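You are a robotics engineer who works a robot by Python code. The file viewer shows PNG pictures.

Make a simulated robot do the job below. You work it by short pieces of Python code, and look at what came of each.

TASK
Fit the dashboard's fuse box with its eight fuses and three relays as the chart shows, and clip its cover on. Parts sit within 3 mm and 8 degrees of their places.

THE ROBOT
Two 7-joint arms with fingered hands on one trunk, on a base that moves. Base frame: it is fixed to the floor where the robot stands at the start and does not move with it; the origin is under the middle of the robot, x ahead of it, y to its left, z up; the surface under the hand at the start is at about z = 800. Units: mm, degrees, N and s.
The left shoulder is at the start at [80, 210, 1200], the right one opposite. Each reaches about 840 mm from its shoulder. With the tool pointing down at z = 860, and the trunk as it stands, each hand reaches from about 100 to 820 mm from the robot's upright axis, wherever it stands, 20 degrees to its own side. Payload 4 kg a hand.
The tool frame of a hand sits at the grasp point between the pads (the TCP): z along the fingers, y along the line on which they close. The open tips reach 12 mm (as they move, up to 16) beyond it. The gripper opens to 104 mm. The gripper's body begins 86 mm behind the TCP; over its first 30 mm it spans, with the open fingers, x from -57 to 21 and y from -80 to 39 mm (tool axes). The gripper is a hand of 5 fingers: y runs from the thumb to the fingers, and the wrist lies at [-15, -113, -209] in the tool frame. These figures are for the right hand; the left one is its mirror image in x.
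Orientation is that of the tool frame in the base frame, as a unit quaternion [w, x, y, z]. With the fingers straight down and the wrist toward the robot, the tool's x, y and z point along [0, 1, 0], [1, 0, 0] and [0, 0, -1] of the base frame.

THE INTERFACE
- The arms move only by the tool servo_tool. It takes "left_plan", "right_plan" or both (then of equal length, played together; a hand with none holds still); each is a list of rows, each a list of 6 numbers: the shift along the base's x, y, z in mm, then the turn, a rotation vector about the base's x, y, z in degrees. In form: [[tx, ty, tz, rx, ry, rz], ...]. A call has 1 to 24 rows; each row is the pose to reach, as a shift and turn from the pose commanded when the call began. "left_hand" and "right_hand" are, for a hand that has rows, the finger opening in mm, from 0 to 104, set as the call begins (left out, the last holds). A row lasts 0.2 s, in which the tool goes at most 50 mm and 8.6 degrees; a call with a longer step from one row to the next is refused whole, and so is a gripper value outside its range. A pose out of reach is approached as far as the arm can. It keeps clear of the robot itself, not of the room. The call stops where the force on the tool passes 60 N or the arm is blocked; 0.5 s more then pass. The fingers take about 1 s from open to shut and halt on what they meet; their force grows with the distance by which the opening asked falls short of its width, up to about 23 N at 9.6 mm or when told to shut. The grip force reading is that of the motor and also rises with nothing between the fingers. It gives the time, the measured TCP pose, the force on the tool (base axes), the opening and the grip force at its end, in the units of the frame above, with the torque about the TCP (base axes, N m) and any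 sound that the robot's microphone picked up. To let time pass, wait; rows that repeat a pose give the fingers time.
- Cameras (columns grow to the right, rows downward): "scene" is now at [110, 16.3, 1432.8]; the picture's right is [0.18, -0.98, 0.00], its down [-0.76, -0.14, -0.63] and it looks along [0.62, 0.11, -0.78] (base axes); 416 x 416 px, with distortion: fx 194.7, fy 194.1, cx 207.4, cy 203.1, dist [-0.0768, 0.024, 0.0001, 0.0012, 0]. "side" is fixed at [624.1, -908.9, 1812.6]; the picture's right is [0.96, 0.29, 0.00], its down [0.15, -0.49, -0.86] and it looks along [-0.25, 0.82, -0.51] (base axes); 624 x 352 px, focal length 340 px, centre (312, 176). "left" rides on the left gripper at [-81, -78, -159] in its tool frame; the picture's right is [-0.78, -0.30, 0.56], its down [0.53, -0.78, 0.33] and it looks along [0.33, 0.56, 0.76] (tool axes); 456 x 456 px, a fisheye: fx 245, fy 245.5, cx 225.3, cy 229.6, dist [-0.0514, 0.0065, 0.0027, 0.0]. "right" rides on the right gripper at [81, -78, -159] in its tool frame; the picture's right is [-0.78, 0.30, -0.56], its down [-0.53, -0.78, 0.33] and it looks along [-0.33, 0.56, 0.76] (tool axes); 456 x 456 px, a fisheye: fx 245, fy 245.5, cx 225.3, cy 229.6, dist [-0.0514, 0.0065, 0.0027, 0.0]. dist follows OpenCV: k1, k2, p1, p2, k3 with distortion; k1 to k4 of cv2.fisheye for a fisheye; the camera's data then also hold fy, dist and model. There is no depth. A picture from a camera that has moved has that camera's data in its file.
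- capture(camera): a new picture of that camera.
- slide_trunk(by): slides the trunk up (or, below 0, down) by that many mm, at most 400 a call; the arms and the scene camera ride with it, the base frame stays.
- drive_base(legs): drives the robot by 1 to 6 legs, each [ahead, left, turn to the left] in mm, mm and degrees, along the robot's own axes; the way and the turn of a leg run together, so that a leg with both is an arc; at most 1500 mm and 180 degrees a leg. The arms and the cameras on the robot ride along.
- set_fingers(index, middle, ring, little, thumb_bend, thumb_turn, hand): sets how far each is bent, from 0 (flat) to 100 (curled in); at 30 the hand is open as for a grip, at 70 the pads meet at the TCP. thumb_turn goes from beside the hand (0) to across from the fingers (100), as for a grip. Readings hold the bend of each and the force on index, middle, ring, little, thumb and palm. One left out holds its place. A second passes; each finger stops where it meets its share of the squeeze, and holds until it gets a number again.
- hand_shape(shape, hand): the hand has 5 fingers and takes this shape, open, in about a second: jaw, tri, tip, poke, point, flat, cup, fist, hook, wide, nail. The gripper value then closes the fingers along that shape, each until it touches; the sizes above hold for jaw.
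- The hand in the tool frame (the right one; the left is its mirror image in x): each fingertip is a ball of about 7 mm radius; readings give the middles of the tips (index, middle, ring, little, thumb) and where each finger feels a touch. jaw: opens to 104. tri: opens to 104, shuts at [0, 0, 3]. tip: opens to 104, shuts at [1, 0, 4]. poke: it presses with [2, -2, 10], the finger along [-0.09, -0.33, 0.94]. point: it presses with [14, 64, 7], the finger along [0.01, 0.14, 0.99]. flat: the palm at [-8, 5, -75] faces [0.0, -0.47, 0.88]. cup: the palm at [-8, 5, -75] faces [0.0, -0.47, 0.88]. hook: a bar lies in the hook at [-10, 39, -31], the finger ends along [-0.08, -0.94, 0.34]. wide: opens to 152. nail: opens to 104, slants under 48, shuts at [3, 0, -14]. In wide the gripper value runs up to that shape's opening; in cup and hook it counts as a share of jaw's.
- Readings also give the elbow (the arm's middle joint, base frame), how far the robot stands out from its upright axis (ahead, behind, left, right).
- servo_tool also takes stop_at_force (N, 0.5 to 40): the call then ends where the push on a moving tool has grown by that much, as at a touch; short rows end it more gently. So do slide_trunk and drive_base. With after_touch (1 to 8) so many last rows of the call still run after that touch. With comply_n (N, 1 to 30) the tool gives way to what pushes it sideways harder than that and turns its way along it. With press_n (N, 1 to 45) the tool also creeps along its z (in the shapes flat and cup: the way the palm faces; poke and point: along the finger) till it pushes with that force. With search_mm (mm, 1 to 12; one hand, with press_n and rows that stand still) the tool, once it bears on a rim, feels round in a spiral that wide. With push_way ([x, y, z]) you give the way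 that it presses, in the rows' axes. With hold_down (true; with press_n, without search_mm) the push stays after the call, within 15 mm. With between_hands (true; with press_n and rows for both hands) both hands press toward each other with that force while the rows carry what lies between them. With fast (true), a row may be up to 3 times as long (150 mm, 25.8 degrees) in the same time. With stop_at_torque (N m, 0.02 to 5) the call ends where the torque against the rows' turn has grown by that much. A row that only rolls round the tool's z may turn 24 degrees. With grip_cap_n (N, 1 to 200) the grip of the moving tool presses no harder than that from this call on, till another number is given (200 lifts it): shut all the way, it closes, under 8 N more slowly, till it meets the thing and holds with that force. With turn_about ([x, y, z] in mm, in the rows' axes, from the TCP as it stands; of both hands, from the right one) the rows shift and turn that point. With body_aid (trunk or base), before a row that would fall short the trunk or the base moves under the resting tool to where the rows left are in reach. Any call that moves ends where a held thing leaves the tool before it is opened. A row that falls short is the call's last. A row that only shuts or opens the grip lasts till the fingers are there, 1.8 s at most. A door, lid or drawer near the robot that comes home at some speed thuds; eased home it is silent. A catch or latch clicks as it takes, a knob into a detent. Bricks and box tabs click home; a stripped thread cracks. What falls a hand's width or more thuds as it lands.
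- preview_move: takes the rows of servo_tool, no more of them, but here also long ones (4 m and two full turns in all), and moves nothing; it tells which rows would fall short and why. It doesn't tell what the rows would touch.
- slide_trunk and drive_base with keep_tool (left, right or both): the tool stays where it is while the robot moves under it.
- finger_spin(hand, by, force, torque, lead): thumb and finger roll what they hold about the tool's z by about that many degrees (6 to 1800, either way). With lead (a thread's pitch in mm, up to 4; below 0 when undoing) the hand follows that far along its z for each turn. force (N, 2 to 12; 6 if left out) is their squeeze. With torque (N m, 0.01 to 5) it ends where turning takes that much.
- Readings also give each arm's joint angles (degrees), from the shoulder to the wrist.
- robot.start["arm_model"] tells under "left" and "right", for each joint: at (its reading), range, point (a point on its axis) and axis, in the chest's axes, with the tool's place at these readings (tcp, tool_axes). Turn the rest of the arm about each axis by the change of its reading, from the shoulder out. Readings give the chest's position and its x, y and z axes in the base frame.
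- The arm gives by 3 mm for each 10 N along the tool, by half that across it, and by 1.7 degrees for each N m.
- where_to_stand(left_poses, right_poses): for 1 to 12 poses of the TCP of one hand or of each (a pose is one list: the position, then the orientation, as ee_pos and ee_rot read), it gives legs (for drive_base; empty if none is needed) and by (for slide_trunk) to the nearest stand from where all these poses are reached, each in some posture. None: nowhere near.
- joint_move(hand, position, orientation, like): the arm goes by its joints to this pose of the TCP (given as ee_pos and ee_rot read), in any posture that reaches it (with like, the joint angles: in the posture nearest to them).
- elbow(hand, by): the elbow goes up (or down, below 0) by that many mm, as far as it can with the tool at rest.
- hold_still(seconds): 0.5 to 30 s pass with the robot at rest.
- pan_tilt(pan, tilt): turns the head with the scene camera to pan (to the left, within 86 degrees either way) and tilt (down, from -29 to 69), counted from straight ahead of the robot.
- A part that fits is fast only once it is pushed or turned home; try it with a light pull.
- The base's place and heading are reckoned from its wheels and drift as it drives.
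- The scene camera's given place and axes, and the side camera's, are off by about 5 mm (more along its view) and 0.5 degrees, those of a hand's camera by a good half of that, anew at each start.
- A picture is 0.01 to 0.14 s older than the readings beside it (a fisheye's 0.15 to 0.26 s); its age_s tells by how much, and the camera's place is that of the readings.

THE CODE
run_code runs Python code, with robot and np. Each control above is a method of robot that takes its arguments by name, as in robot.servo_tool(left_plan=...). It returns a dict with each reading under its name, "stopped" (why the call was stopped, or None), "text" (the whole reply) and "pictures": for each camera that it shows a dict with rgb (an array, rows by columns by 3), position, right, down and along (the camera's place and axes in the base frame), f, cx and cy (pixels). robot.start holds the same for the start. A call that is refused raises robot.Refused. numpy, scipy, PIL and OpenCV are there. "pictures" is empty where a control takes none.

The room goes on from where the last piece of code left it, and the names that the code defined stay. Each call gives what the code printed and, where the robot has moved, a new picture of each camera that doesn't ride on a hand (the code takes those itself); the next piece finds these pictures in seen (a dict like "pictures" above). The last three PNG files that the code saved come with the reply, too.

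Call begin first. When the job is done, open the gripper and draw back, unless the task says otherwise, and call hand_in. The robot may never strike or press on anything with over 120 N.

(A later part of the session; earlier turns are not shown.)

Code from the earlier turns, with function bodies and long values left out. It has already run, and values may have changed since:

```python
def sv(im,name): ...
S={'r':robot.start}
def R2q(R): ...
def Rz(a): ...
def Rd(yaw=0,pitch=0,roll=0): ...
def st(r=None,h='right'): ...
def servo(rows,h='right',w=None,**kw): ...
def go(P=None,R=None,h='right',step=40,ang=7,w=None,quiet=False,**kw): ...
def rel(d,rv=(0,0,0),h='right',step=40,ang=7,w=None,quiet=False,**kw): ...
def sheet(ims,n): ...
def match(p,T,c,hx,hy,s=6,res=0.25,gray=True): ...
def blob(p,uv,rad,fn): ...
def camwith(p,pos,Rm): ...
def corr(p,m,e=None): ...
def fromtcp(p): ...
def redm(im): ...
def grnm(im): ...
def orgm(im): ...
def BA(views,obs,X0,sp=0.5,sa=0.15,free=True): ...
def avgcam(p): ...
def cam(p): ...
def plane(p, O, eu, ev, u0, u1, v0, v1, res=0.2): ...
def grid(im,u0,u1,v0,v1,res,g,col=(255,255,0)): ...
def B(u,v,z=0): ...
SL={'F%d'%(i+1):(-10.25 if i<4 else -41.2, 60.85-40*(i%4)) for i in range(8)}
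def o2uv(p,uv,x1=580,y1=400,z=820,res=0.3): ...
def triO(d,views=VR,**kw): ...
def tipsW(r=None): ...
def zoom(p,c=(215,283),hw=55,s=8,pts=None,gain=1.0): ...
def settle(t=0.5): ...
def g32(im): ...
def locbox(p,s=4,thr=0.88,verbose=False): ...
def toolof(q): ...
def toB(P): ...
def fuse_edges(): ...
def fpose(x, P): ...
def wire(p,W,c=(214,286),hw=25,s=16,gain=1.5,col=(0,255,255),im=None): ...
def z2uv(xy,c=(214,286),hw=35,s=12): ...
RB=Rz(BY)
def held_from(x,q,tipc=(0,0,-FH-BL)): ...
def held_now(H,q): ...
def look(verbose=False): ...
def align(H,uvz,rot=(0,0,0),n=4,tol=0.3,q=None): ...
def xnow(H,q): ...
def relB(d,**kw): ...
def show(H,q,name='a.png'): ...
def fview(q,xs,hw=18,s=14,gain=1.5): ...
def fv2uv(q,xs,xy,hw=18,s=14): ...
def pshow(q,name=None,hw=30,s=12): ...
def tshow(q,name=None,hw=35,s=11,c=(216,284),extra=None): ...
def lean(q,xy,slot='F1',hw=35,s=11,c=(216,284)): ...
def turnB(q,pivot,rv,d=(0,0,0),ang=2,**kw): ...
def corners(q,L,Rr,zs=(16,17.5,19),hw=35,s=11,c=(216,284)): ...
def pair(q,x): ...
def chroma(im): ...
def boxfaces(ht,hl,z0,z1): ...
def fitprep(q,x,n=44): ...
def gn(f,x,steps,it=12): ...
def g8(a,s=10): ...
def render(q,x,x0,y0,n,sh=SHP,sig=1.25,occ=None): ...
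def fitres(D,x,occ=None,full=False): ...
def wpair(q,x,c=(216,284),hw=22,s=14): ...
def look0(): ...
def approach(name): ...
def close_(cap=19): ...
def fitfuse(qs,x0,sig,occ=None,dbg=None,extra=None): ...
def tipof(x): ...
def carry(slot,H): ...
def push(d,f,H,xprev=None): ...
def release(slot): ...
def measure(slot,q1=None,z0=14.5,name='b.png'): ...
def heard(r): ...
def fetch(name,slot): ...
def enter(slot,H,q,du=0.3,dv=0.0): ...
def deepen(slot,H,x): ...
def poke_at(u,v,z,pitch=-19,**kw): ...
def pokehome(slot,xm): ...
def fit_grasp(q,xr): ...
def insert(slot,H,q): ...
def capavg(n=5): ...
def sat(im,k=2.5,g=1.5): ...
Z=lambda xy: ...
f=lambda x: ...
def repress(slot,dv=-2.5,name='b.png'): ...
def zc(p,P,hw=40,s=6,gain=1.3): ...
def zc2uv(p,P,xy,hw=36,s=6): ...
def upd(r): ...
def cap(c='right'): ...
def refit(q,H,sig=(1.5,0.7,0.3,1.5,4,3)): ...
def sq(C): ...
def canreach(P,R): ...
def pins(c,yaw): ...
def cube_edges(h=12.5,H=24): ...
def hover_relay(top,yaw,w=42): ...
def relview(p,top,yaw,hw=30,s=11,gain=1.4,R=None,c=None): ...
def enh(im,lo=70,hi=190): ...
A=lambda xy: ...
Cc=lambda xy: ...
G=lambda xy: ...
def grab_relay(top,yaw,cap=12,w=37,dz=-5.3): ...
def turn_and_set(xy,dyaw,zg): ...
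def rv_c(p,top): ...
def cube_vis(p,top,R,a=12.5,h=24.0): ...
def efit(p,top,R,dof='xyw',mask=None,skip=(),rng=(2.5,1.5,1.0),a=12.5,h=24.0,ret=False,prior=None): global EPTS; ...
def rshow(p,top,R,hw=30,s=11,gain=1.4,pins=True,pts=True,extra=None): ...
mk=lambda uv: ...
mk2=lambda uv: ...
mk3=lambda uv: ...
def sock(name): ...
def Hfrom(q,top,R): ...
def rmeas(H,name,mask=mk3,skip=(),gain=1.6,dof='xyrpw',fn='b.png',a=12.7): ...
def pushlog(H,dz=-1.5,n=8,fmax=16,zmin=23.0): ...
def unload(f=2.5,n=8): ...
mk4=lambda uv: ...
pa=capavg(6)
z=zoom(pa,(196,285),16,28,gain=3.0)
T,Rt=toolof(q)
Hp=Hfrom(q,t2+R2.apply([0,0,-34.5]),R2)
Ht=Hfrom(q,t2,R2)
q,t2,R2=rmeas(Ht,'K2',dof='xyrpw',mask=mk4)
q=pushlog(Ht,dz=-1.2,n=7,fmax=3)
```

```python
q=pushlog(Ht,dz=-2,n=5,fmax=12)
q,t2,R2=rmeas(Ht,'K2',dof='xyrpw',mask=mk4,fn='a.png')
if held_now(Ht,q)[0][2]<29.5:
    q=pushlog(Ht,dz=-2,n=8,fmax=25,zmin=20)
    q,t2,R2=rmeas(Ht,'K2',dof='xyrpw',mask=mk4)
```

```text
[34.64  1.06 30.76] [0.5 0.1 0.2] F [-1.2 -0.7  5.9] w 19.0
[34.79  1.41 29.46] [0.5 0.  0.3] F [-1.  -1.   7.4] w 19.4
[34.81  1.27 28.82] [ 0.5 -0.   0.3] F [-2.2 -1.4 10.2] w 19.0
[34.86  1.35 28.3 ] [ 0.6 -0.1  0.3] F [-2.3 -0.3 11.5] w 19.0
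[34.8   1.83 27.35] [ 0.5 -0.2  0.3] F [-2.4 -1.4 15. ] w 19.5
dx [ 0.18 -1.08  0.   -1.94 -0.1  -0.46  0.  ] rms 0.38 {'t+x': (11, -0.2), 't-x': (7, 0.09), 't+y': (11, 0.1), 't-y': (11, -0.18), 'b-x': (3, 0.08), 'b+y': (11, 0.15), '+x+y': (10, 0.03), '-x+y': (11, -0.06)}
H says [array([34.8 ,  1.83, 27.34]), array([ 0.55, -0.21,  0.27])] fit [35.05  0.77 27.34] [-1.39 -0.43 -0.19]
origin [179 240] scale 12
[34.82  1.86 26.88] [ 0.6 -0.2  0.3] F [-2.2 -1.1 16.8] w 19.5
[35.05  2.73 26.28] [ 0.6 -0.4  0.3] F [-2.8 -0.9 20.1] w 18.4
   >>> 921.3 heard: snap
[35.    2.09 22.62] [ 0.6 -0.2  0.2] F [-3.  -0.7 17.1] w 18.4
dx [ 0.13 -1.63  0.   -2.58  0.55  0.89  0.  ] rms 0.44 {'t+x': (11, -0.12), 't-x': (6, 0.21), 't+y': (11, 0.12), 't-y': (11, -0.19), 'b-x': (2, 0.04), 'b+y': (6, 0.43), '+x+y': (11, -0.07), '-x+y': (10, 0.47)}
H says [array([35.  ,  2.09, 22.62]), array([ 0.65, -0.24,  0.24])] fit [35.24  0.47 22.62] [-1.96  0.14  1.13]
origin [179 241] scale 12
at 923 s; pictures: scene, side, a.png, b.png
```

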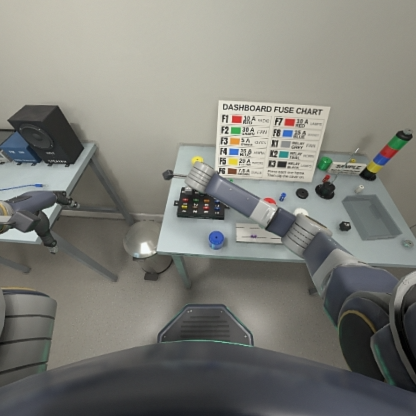

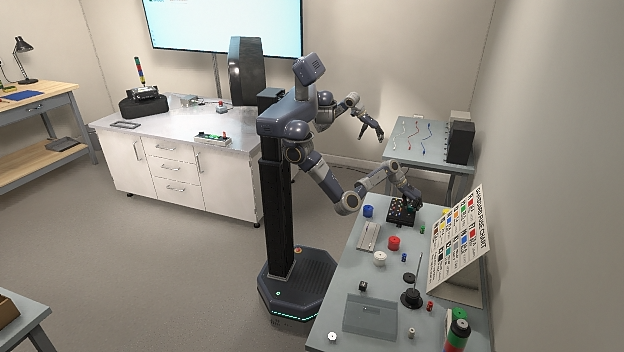

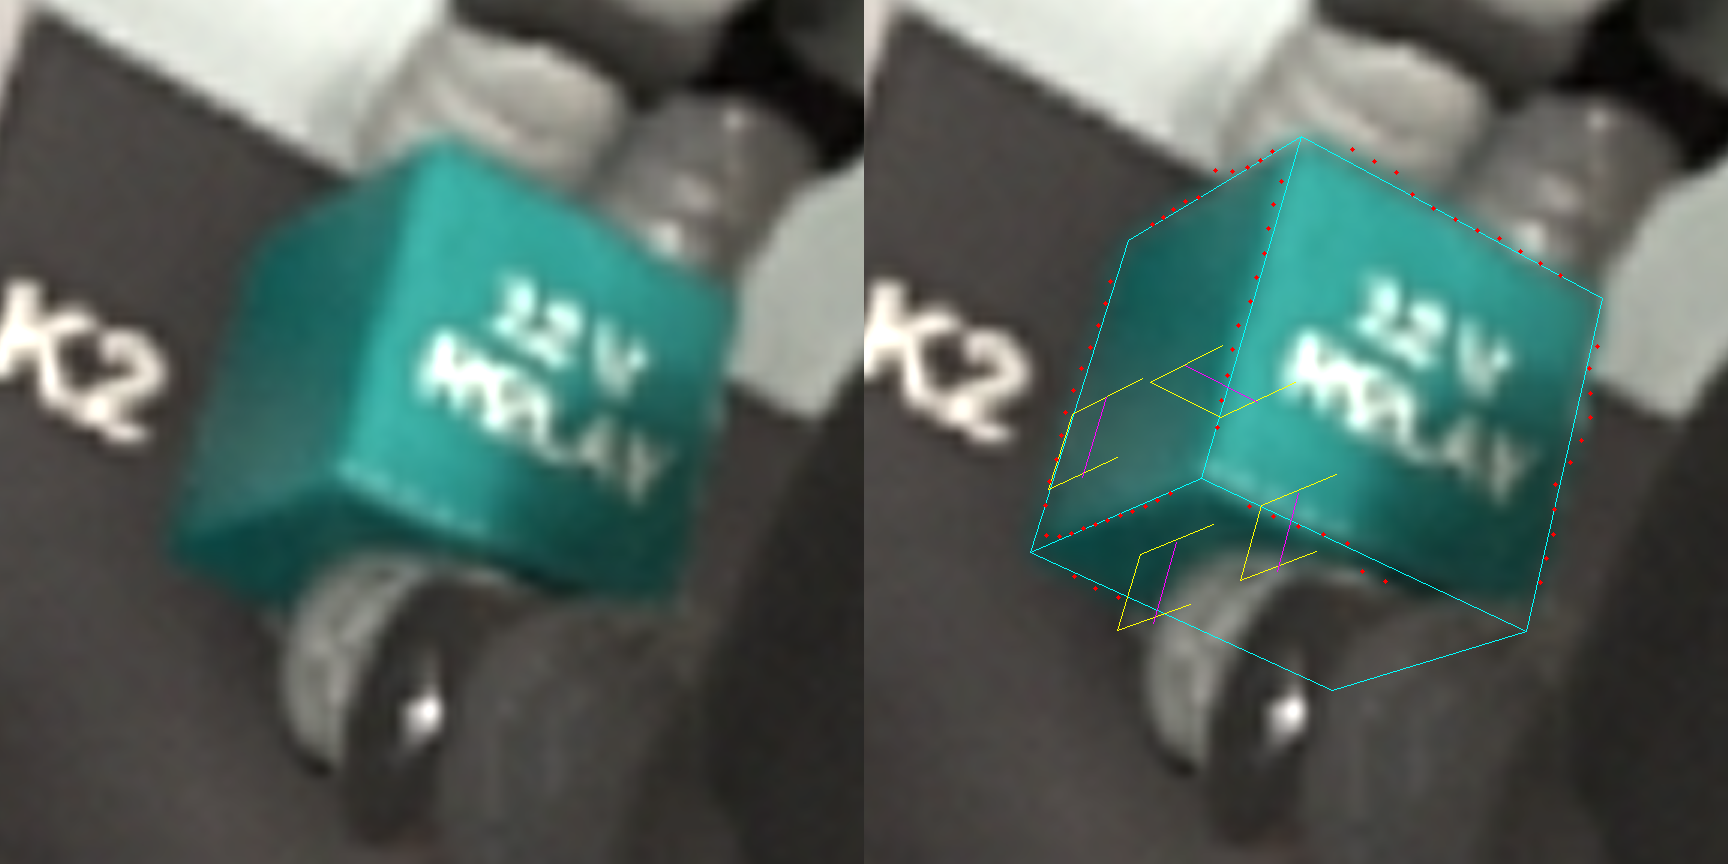

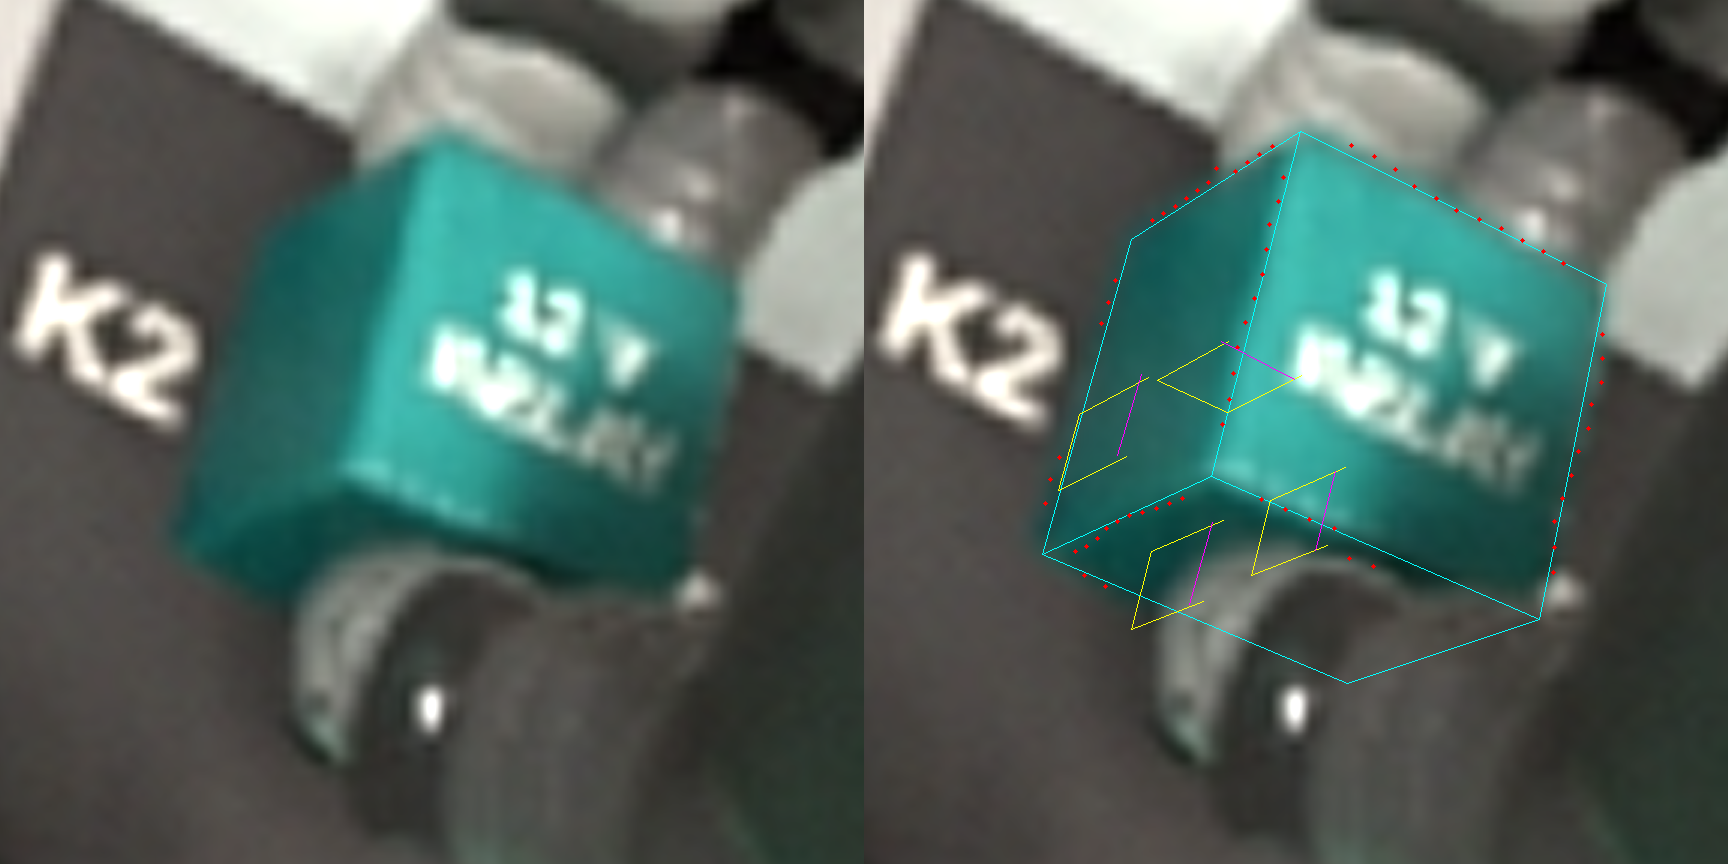

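```python
q=pushlog(Ht,n=2,fmax=26,zmin=18)
unload()
servo([[0]*6]*4,w=36); st()
relB([0,0,30],step=5)
q=look(True)
t2,R2=efit(q,B(*SL['K2'],23.5),RB,dof='xyw',mask=mk,a=12.7)
print(toB(t2),(RB.inv()*R2).as_rotvec(degrees=True))
sv(rshow(q,t2,R2,hw=50,s=8,gain=1.6,extra=sock('K2')),'b.png')
rel([0,0,50],step=20,quiet=True)
go([560,280,930],Rd(40,-3),step=35,quiet=True,w=42)
for yaw in (81,-9,-99):
    for xy in ((553.4,-26.2),(540,80)):
        print(yaw,xy,canreach([*xy,830],Rd(yaw,-3)))
```

```text
[34.85  2.06 22.15] [ 0.7 -0.3  0.2] F [-3.1 -1.6 18.9] w 18.4
[34.78  1.92 21.94] [ 0.7 -0.4  0.3] F [-3.2 -0.8 19.6] w 18.4
F [-2.5  0.2 15.5]
F [-2.  -0.1  8.8]
F [-0.4  1.5  5.4]
F [-0.7  0.8  3.4]
F [0.2 0.2 1.7]
t 933.9 pos [699.2 490.2 848.7] ypr [-7.5 -2.2  0.2] F [-0.1, -1.3, 0.4] w 35.1 ff 0.0 stop None ["right joints allow a turn about the tool's z of: [90.0, -140.0]"]
t 935.4 pos [700.1 490.6 878.4] ypr [-7.5 -2.1  0.3] F [1.0, -0.6, 0.5] w 35.1 ff 0.0 stop None ["right joints allow a turn about the tool's z of: [90.0, -140.0]"]
labels 10 e [-0.08  0.57  0.31  0.02 -0.02 -0.01] rms 0.03
dx [ 0.07 -0.35  0.    0.    0.    0.9   0.  ] rms 0.32 {'t+x': (11, -0.1), 't-x': (6, 0.15), 't+y': (11, 0.13), 't-y': (10, -0.19), 'b-x': (10, -0.05), 'b+y': (5, 0.12), '+x+y': (10, 0.12), '-x+y': (9, -0.03)}
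[34.18860002  0.65972083 23.5       ] [0.         0.         0.90368326]
origin [147 233] scale 8
81 (553.4, -26.2) every row is in reach
81 (540, 80) every row is in reach
-9 (553.4, -26.2) every row is in reach
-9 (540, 80) every row is in reach
-99 (553.4, -26.2) every row is in reach
-99 (540, 80) every row is in reach
at 939 s; pictures: scene, side, b.png
```

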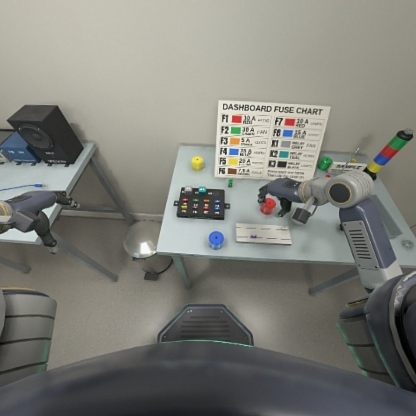

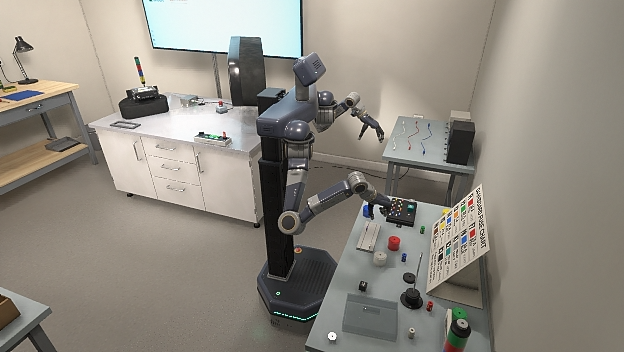

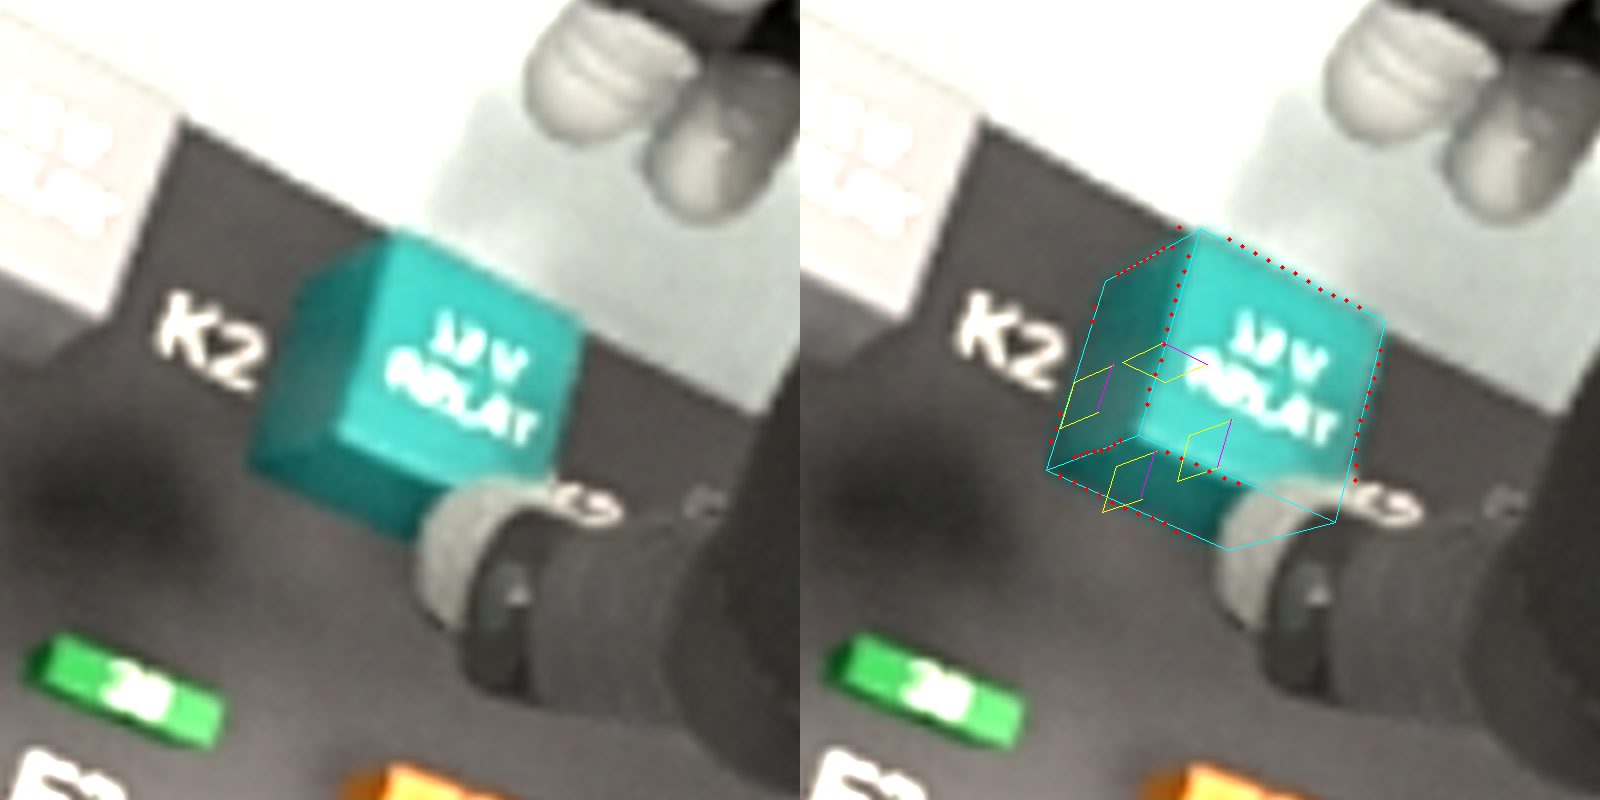

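```python
go([545,80,920],Rd(70,-3),step=35,quiet=True)
hover_relay((553.4,-26.2,835.5),81.1)
p=look0()
t1,R1=efit(p,np.array([553.4,-26.2,835.5]),Rz(81.1),mask=mk,a=12.7,rng=(3.5,2,1))
print(t1,R1.as_euler('zyx',degrees=True))
sv(rshow(p,t1,R1,gain=2),'a.png')
sv(zoom(p,(228,228),228,2),'b.png')
print(S['r']['right_elbow'],S['r']['right_joint angles'])
```

```text
t 944.1 pos [551.4 -29.8 857.8] ypr [81.  -2.8  0.3] F [-0.5, 0.0, 0.0] w 40.3 ff 0.2 stop None ["right joints allow a turn about the tool's z of: [270.0, -60.0]"]
dx [-0.65  1.28  0.    0.    0.   -1.17  0.  ] rms 0.4 {'t+x': (11, 0.04), 't-x': (9, -0.0), 't+y': (4, -0.63), 't-y': (11, 0.08), 'b-x': (9, 0.08), 'b+y': (11, -0.04), '+x+y': (11, 0.06), '-x+y': (11, -0.24)}
[552.74516755 -24.91572177 835.5       ] [79.93341963  0.         -0.        ]
origin [171 250] scale 11
[296.2, 5.8, 1071.6] [69.7, 67.3, -65.2, 37.6, 93.1, -103.7, -113.4]
at 945 s; pictures: scene, side, a.png, b.png
```

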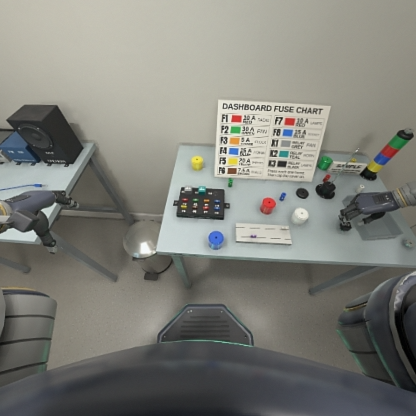

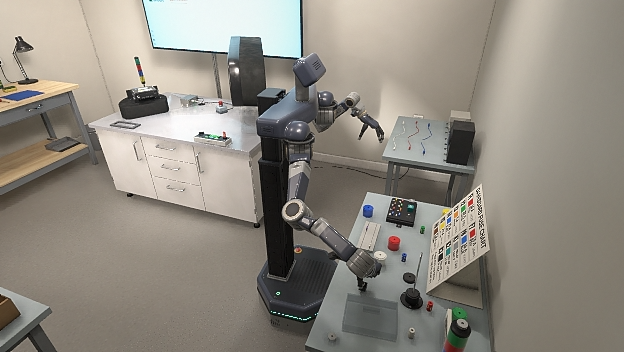

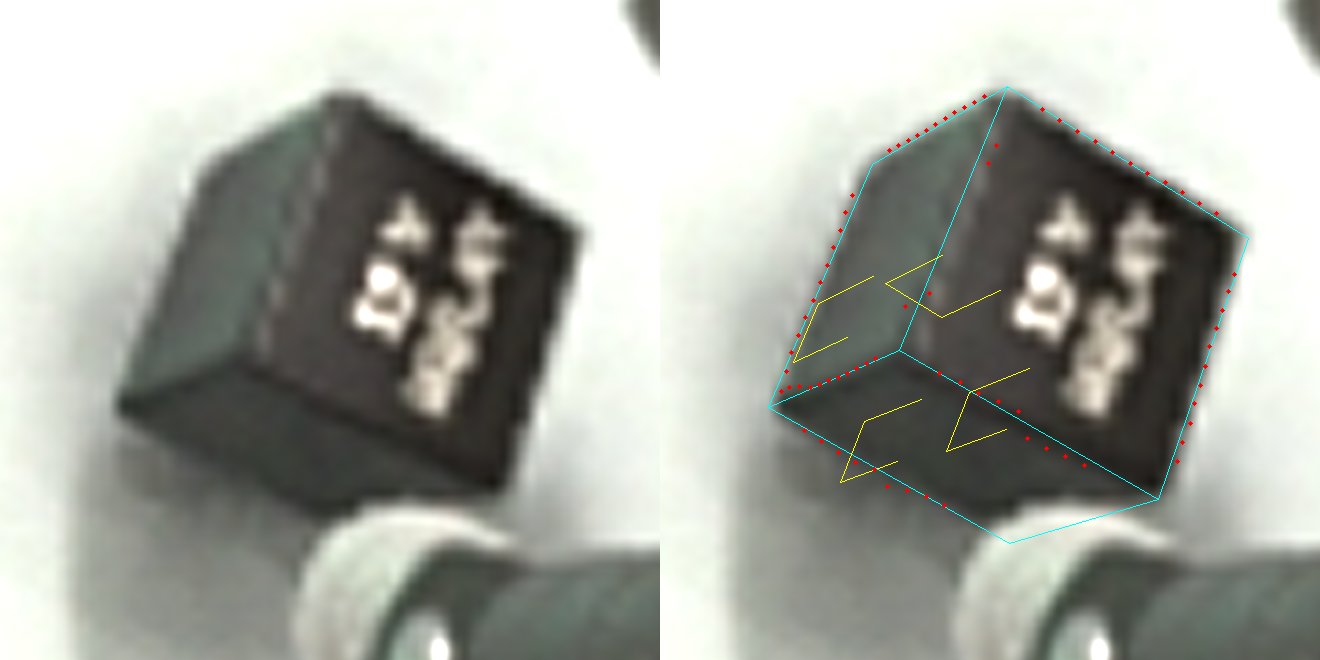

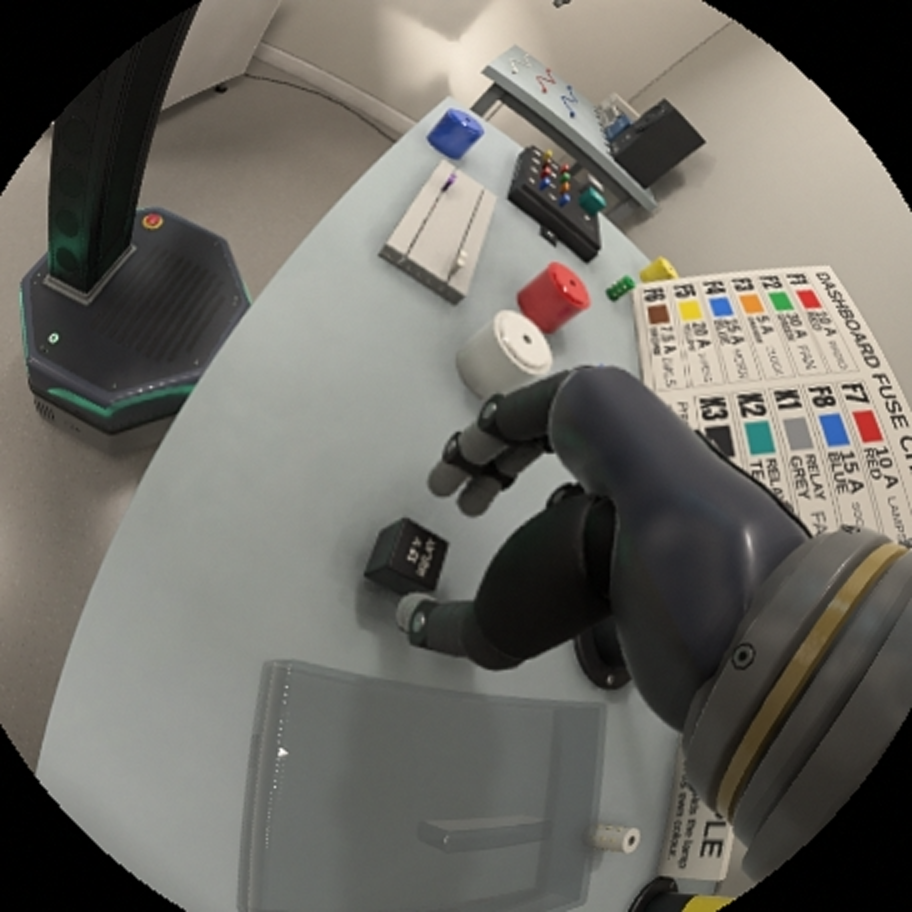

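```python
rel([0,0,0],rv=(0,0,-1),quiet=True)
grab_relay((552.8,-25.0,835.5),80)
st()
p=look0()
t1,R1=efit(p,np.array([552.8,-25,835.5]),Rz(80),mask=mk2,a=12.7)
print(t1, S['r']['right_joint angles'])
sv(rshow(p,t1,R1,hw=40,s=9,gain=1.8),'a.png')
```

```text
err [-0.1 -0.3  0.3] [-0.13, 0.15, 0.5]
t 949.6 pos [552.9 -25.7 829.1] ypr [80.  -2.7  0.4] F [-0.6, 1.0, -0.6] w 36.7 ff 0.0 stop None 
dx [-0.38  0.76  0.    0.    0.   -0.2   0.  ] rms 0.46 {'t+x': (11, 0.09), 't-x': (11, 0.58), 't+y': (3, -0.41), 't-y': (11, -0.15), 'b-x': (6, -0.05), 'b+y': (11, -0.01), '+x+y': (11, 0.11), '-x+y': (11, -0.14), '-x-y': (8, -0.64)}
[552.41549448 -24.23915654 835.5       ] [68.2, 65.1, -65.0, 34.5, 91.5, -100.9, -115.6]
origin [174 235] scale 9
at 950 s; pictures: scene, side, a.png
```

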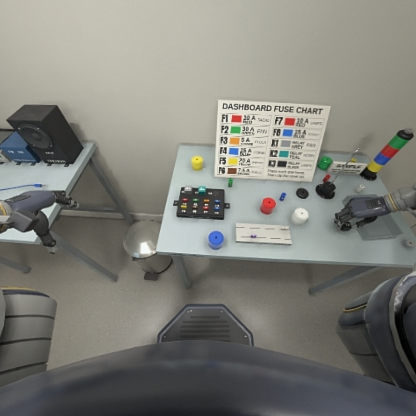

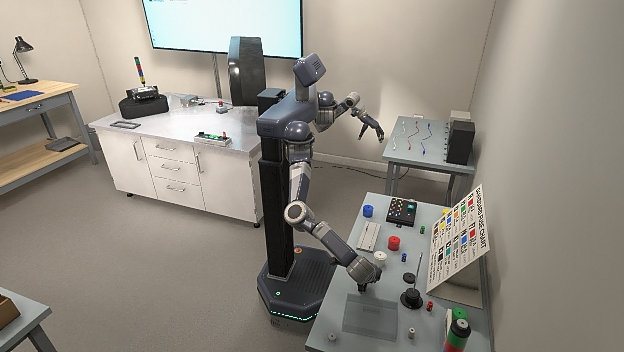

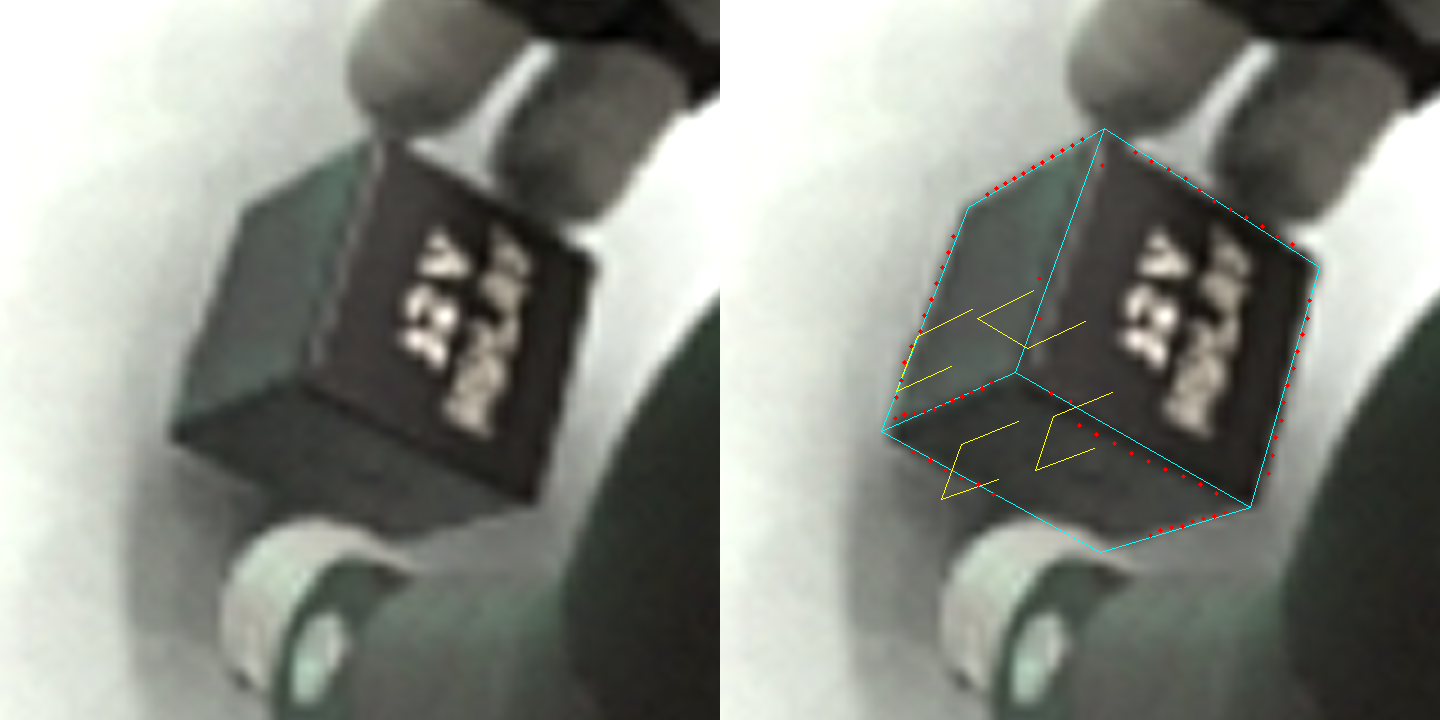

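```python
r=servo([[0]*6]*4,w=0,grip_cap_n=12); st()
zg=S['r']['right_ee_pos'][2]
print(S['r']['right_fingertips'],S['r']['right_finger forces'])
turn_and_set((540,60),-100,zg)
st()
p=look0()
T,Rt=toolof(p)
t1,R1=efit(p,np.array([T[0],T[1],835.5]),Rz(-20),mask=mk3,a=12.7,rng=(3,2,1))
print(t1,R1.as_euler('zyx',degrees=True), S['r']['right_mean force'])
sv(rshow(p,t1,R1,hw=40,s=9,gain=1.8),'a.png')
```

```text
t 951.8 pos [552.9 -25.7 829. ] ypr [80.  -2.7  0.4] F [0.7, -0.6, -0.1] w 19.8 ff 11.6 stop None ["right joints allow a turn about the tool's z of: [200.0, -50.0]"]
[[8.9, 15.3, 3.5], [-8.5, 17.4, 3.9], [-25.2, -7.2, -61.5], [-36.0, -8.2, -67.3], [-0.1, -20.6, 2.9]] [6.3, 4.9, 0.0, 0.0, 11.2, 0.0]
t 960.4 pos [539.5  61.2 833.8] ypr [-20.1  -2.8   0.3] F [-0.2, 0.1, -0.5] w 19.2 ff 11.6 stop None ["right joints allow a turn about the tool's z of: [90.0, -200.0]"]
[6.3, 4.7, 0.1, 0.0, 10.9, 0.1]
t 963.1 pos [540.7  61.  829.1] ypr [-20.1  -3.    0.3] F [0.5, -0.3, 0.4] w 19.2 ff 12.4 stop stopped in row 11 (right hand): the force on the tool changed by as much as was asked; the commanded pose now lies on the row's line, as far along as the tool got ["right joints allow a turn about the tool's z of: [90.0, -200.0]", "stopped in row 11 (right hand): the force on the tool changed by as much as was asked; the commanded pose now lies on the row's line, as far along as the tool got"]
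[0.25, 0.53, 1.02]
t 963.6 pos [540.6  60.8 829.1] ypr [-20.1  -3.    0.3] F [0.3, 0.2, 1.1] w 19.2 ff 12.4 stop None 
dx [-0.71  0.93  0.    0.    0.    3.36  0.  ] rms 0.51 {'t+x': (3, -0.81), 't-x': (9, 0.13), 't+y': (11, 0.61), 't-y': (11, -0.07), 'b-x': (2, -0.54), 'b+y': (11, 0.01), '+x+y': (11, 0.01), '-x+y': (8, 0.79)}
[539.79321802  61.98112437 835.5       ] [-16.63662647   0.          -0.        ] [0.05, -0.19, 0.78]
origin [174 237] scale 9
at 964 s; pictures: scene, side, a.png
```

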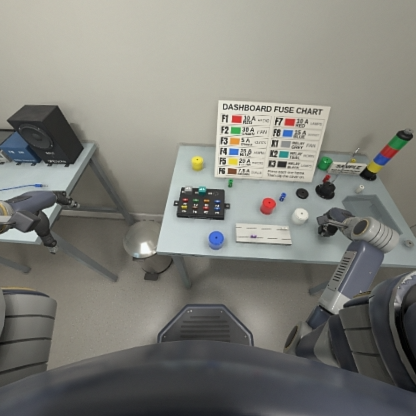

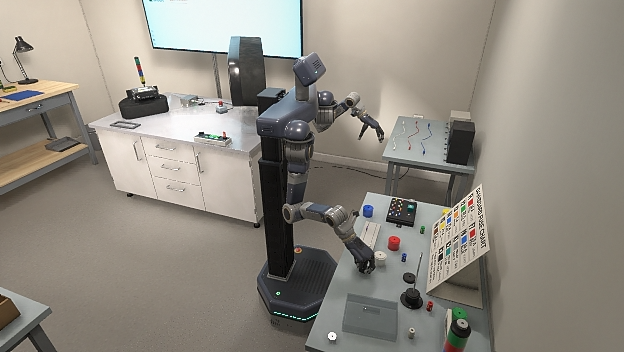

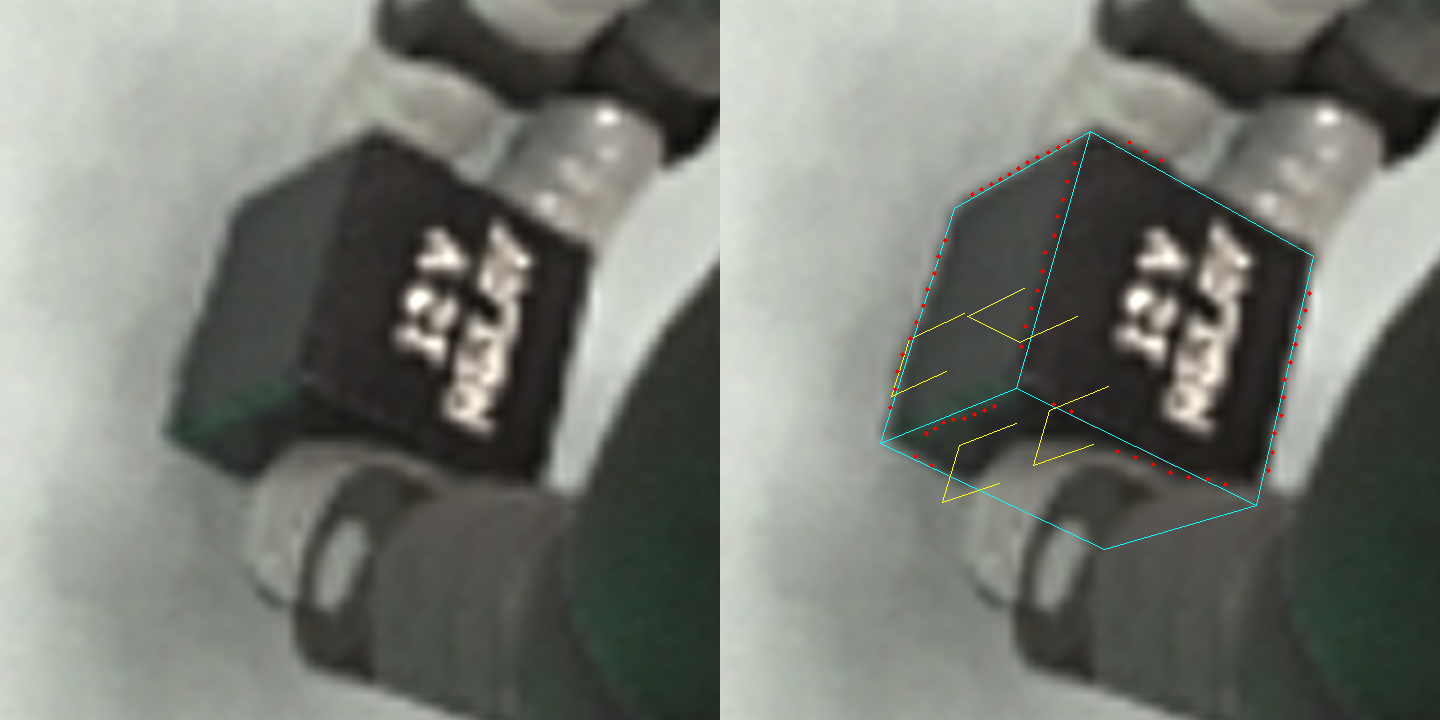

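```python
r=servo([[0]*6]*4,w=40); st()
rel([0,0,30],step=5,quiet=True)
rel([0,0,25],step=12,quiet=True)
hover_relay((539.8,62,835.5),73.3)
p=look0()
t1,R1=efit(p,np.array([539.8,62,835.5]),Rz(73.3),mask=mk,a=12.7,rng=(3.5,2,1))
print(t1,R1.as_euler('zyx',degrees=True))
sv(rshow(p,t1,R1,gain=1.8),'a.png')
print(S['r']['right_elbow'],S['r']['right_joint angles'])
```

```text
t 966.1 pos [540.6  60.7 828.9] ypr [-20.   -2.9   0.2] F [0.3, 0.0, -0.9] w 39.7 ff 0.1 stop None ["right joints allow a turn about the tool's z of: [90.0, -200.0]"]
t 973.2 pos [539.8  63.6 856.1] ypr [73.4 -2.9 -0. ] F [0.0, -0.4, 0.5] w 40.7 ff 0.1 stop None ["right joints allow a turn about the tool's z of: [170.0, -100.0]"]
dx [-1.59  0.51  0.    0.    0.   -2.66  0.  ] rms 0.41 {'t+x': (11, 0.04), 't-x': (7, -0.1), 't+y': (4, -0.04), 't-y': (10, 0.12), 'b-x': (10, -0.11), 'b+y': (11, -0.07), '+x+y': (11, 0.11), '-x+y': (10, -0.21)}
[538.20752187  62.50791102 835.5       ] [70.64471021  0.         -0.        ]
origin [167 252] scale 11
[244.8, 48.7, 994.9] [77.5, 49.7, -56.6, 69.6, 80.8, -102.4, -90.0]
at 974 s; pictures: scene, side, a.png
```

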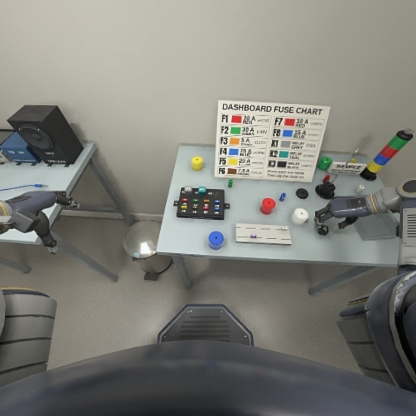

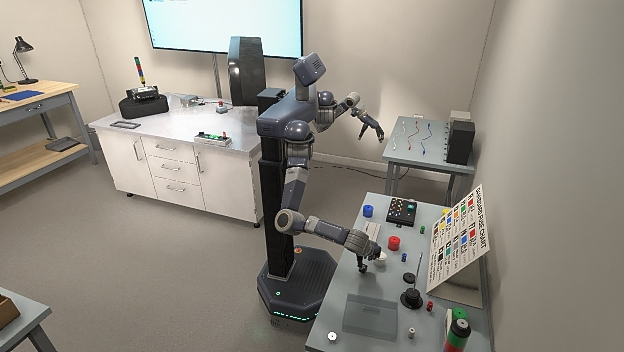

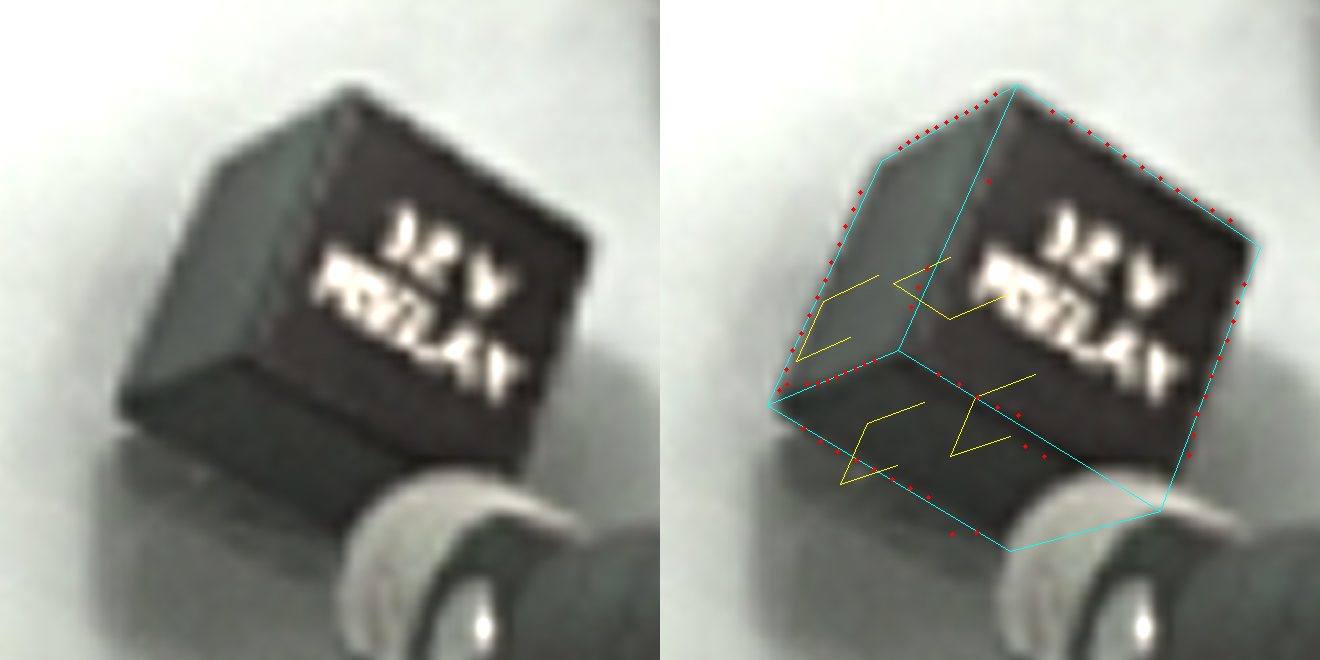

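```python
rel([0,0,0],rv=(0,0,-2.6),quiet=True)
grab_relay((538.3,62.5,835.5),70.7)
settle(); st()
p0=look0()
t0,R0k=efit(p0,np.array([538.3,62.5,835.5]),Rz(70.7),mask=mk2,a=12.7)
print(t0,R0k.as_euler('zyx',degrees=True))
r=servo([[0]*6]*4,w=0,grip_cap_n=12); st()
r=servo([[0]*6]*3,w=0,grip_cap_n=20); settle(); st()
print(S['r']['right_fingertips'],S['r']['right_finger forces'])
pa=look0()
t1,R1=efit(pa,t0,R0k,mask=mk4,a=12.7,skip=('t+y','t-x','-x+y'))
print(t1,R1.as_euler('zyx',degrees=True))
sv(rshow(pa,t1,R1,hw=40,s=9,gain=1.8),'a.png')
Hk=Hfrom(pa,t1,R1); print(Hk[0])
rel([0,0,45],step=6); settle()
pb=look0()
T,Rt=toolof(pb)
t2,R2=efit(pb,T+Rt.apply(Hk[0]),Rt*Hk[1],dof='xyw',mask=mk4,a=12.7,skip=('t+y','t-x','-x+y'))
print(t2,R2.as_euler('zyx',degrees=True))
sv(rshow(pb,t2,R2,hw=40,s=9,gain=1.8),'b.png')
```

```text
err [ 1.1  1.6 -1.2] [0.2, -0.26, -0.24]
err [0.3 0.5 1. ] [-0.14, -0.42, 0.08]
t 980.5 pos [538.1  62.1 829.6] ypr [70.5 -2.8  0. ] F [-0.4, -0.2, -0.7] w 38.8 ff 0.0 stop None 
dx [-0.14 -0.23  0.    0.    0.   -0.26  0.  ] rms 0.45 {'t+x': (11, 0.06), 't-x': (11, 0.47), 't+y': (2, 0.39), 't-y': (11, 0.02), 'b-x': (5, -0.34), 'b+y': (11, -0.16), '+x+y': (11, 0.16), '-x+y': (11, -0.14), '-x-y': (8, -0.92)}
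[538.1607553   62.26613347 835.5       ] [70.43812741  0.         -0.        ]
t 982.9 pos [538.1  62.1 829.6] ypr [70.5 -2.8  0.1] F [-0.2, -0.2, 1.4] w 21.2 ff 12.2 stop None ["right joints allow a turn about the tool's z of: [180.0, -100.0]"]
t 984.2 pos [538.1  62.2 829.7] ypr [70.5 -2.8  0.1] F [-0.5, 0.5, -0.1] w 19.5 ff 19.9 stop None 
[[9.2, 15.8, 3.8], [-8.7, 16.4, 2.9], [-24.8, -4.3, -65.4], [-36.3, -5.2, -70.7], [0.5, -18.4, 2.9]] [9.8, 8.8, 0.0, 0.1, 18.5, 0.1]
dx [-0.4  -1.13  0.    0.    0.    0.2   0.  ] rms 0.24 {'t+x': (11, -0.07), 't-y': (11, 0.23), 'b-x': (3, -0.52), 'b+y': (11, -0.06), '+x+y': (11, 0.13)}
[537.76205393  61.13228266 835.5       ] [70.63778751  0.         -0.        ]
origin [175 236] scale 9
[-0.12615376  0.10498472 -6.15368389]
t 986.6 pos [537.7  61.1 875.8] ypr [70.5 -2.8  0. ] F [0.3, 0.2, -1.0] w 19.5 ff 19.9 stop None ["right joints allow a turn about the tool's z of: [160.0, -100.0]"]
dx [-0.21  0.28  0.    0.    0.   -1.17  0.  ] rms 0.24 {'t+x': (11, -0.05), 't-y': (11, 0.17), 'b-x': (4, -0.03), 'b+y': (11, -0.06), '+x+y': (11, 0.06)}
[537.01063683  61.29558863 881.2691793 ] [ 6.95667879e+01 -3.92779399e-02 -5.90391512e-02]
origin [175 236] scale 9
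at 988 s; pictures: scene, side, a.png, b.png
```

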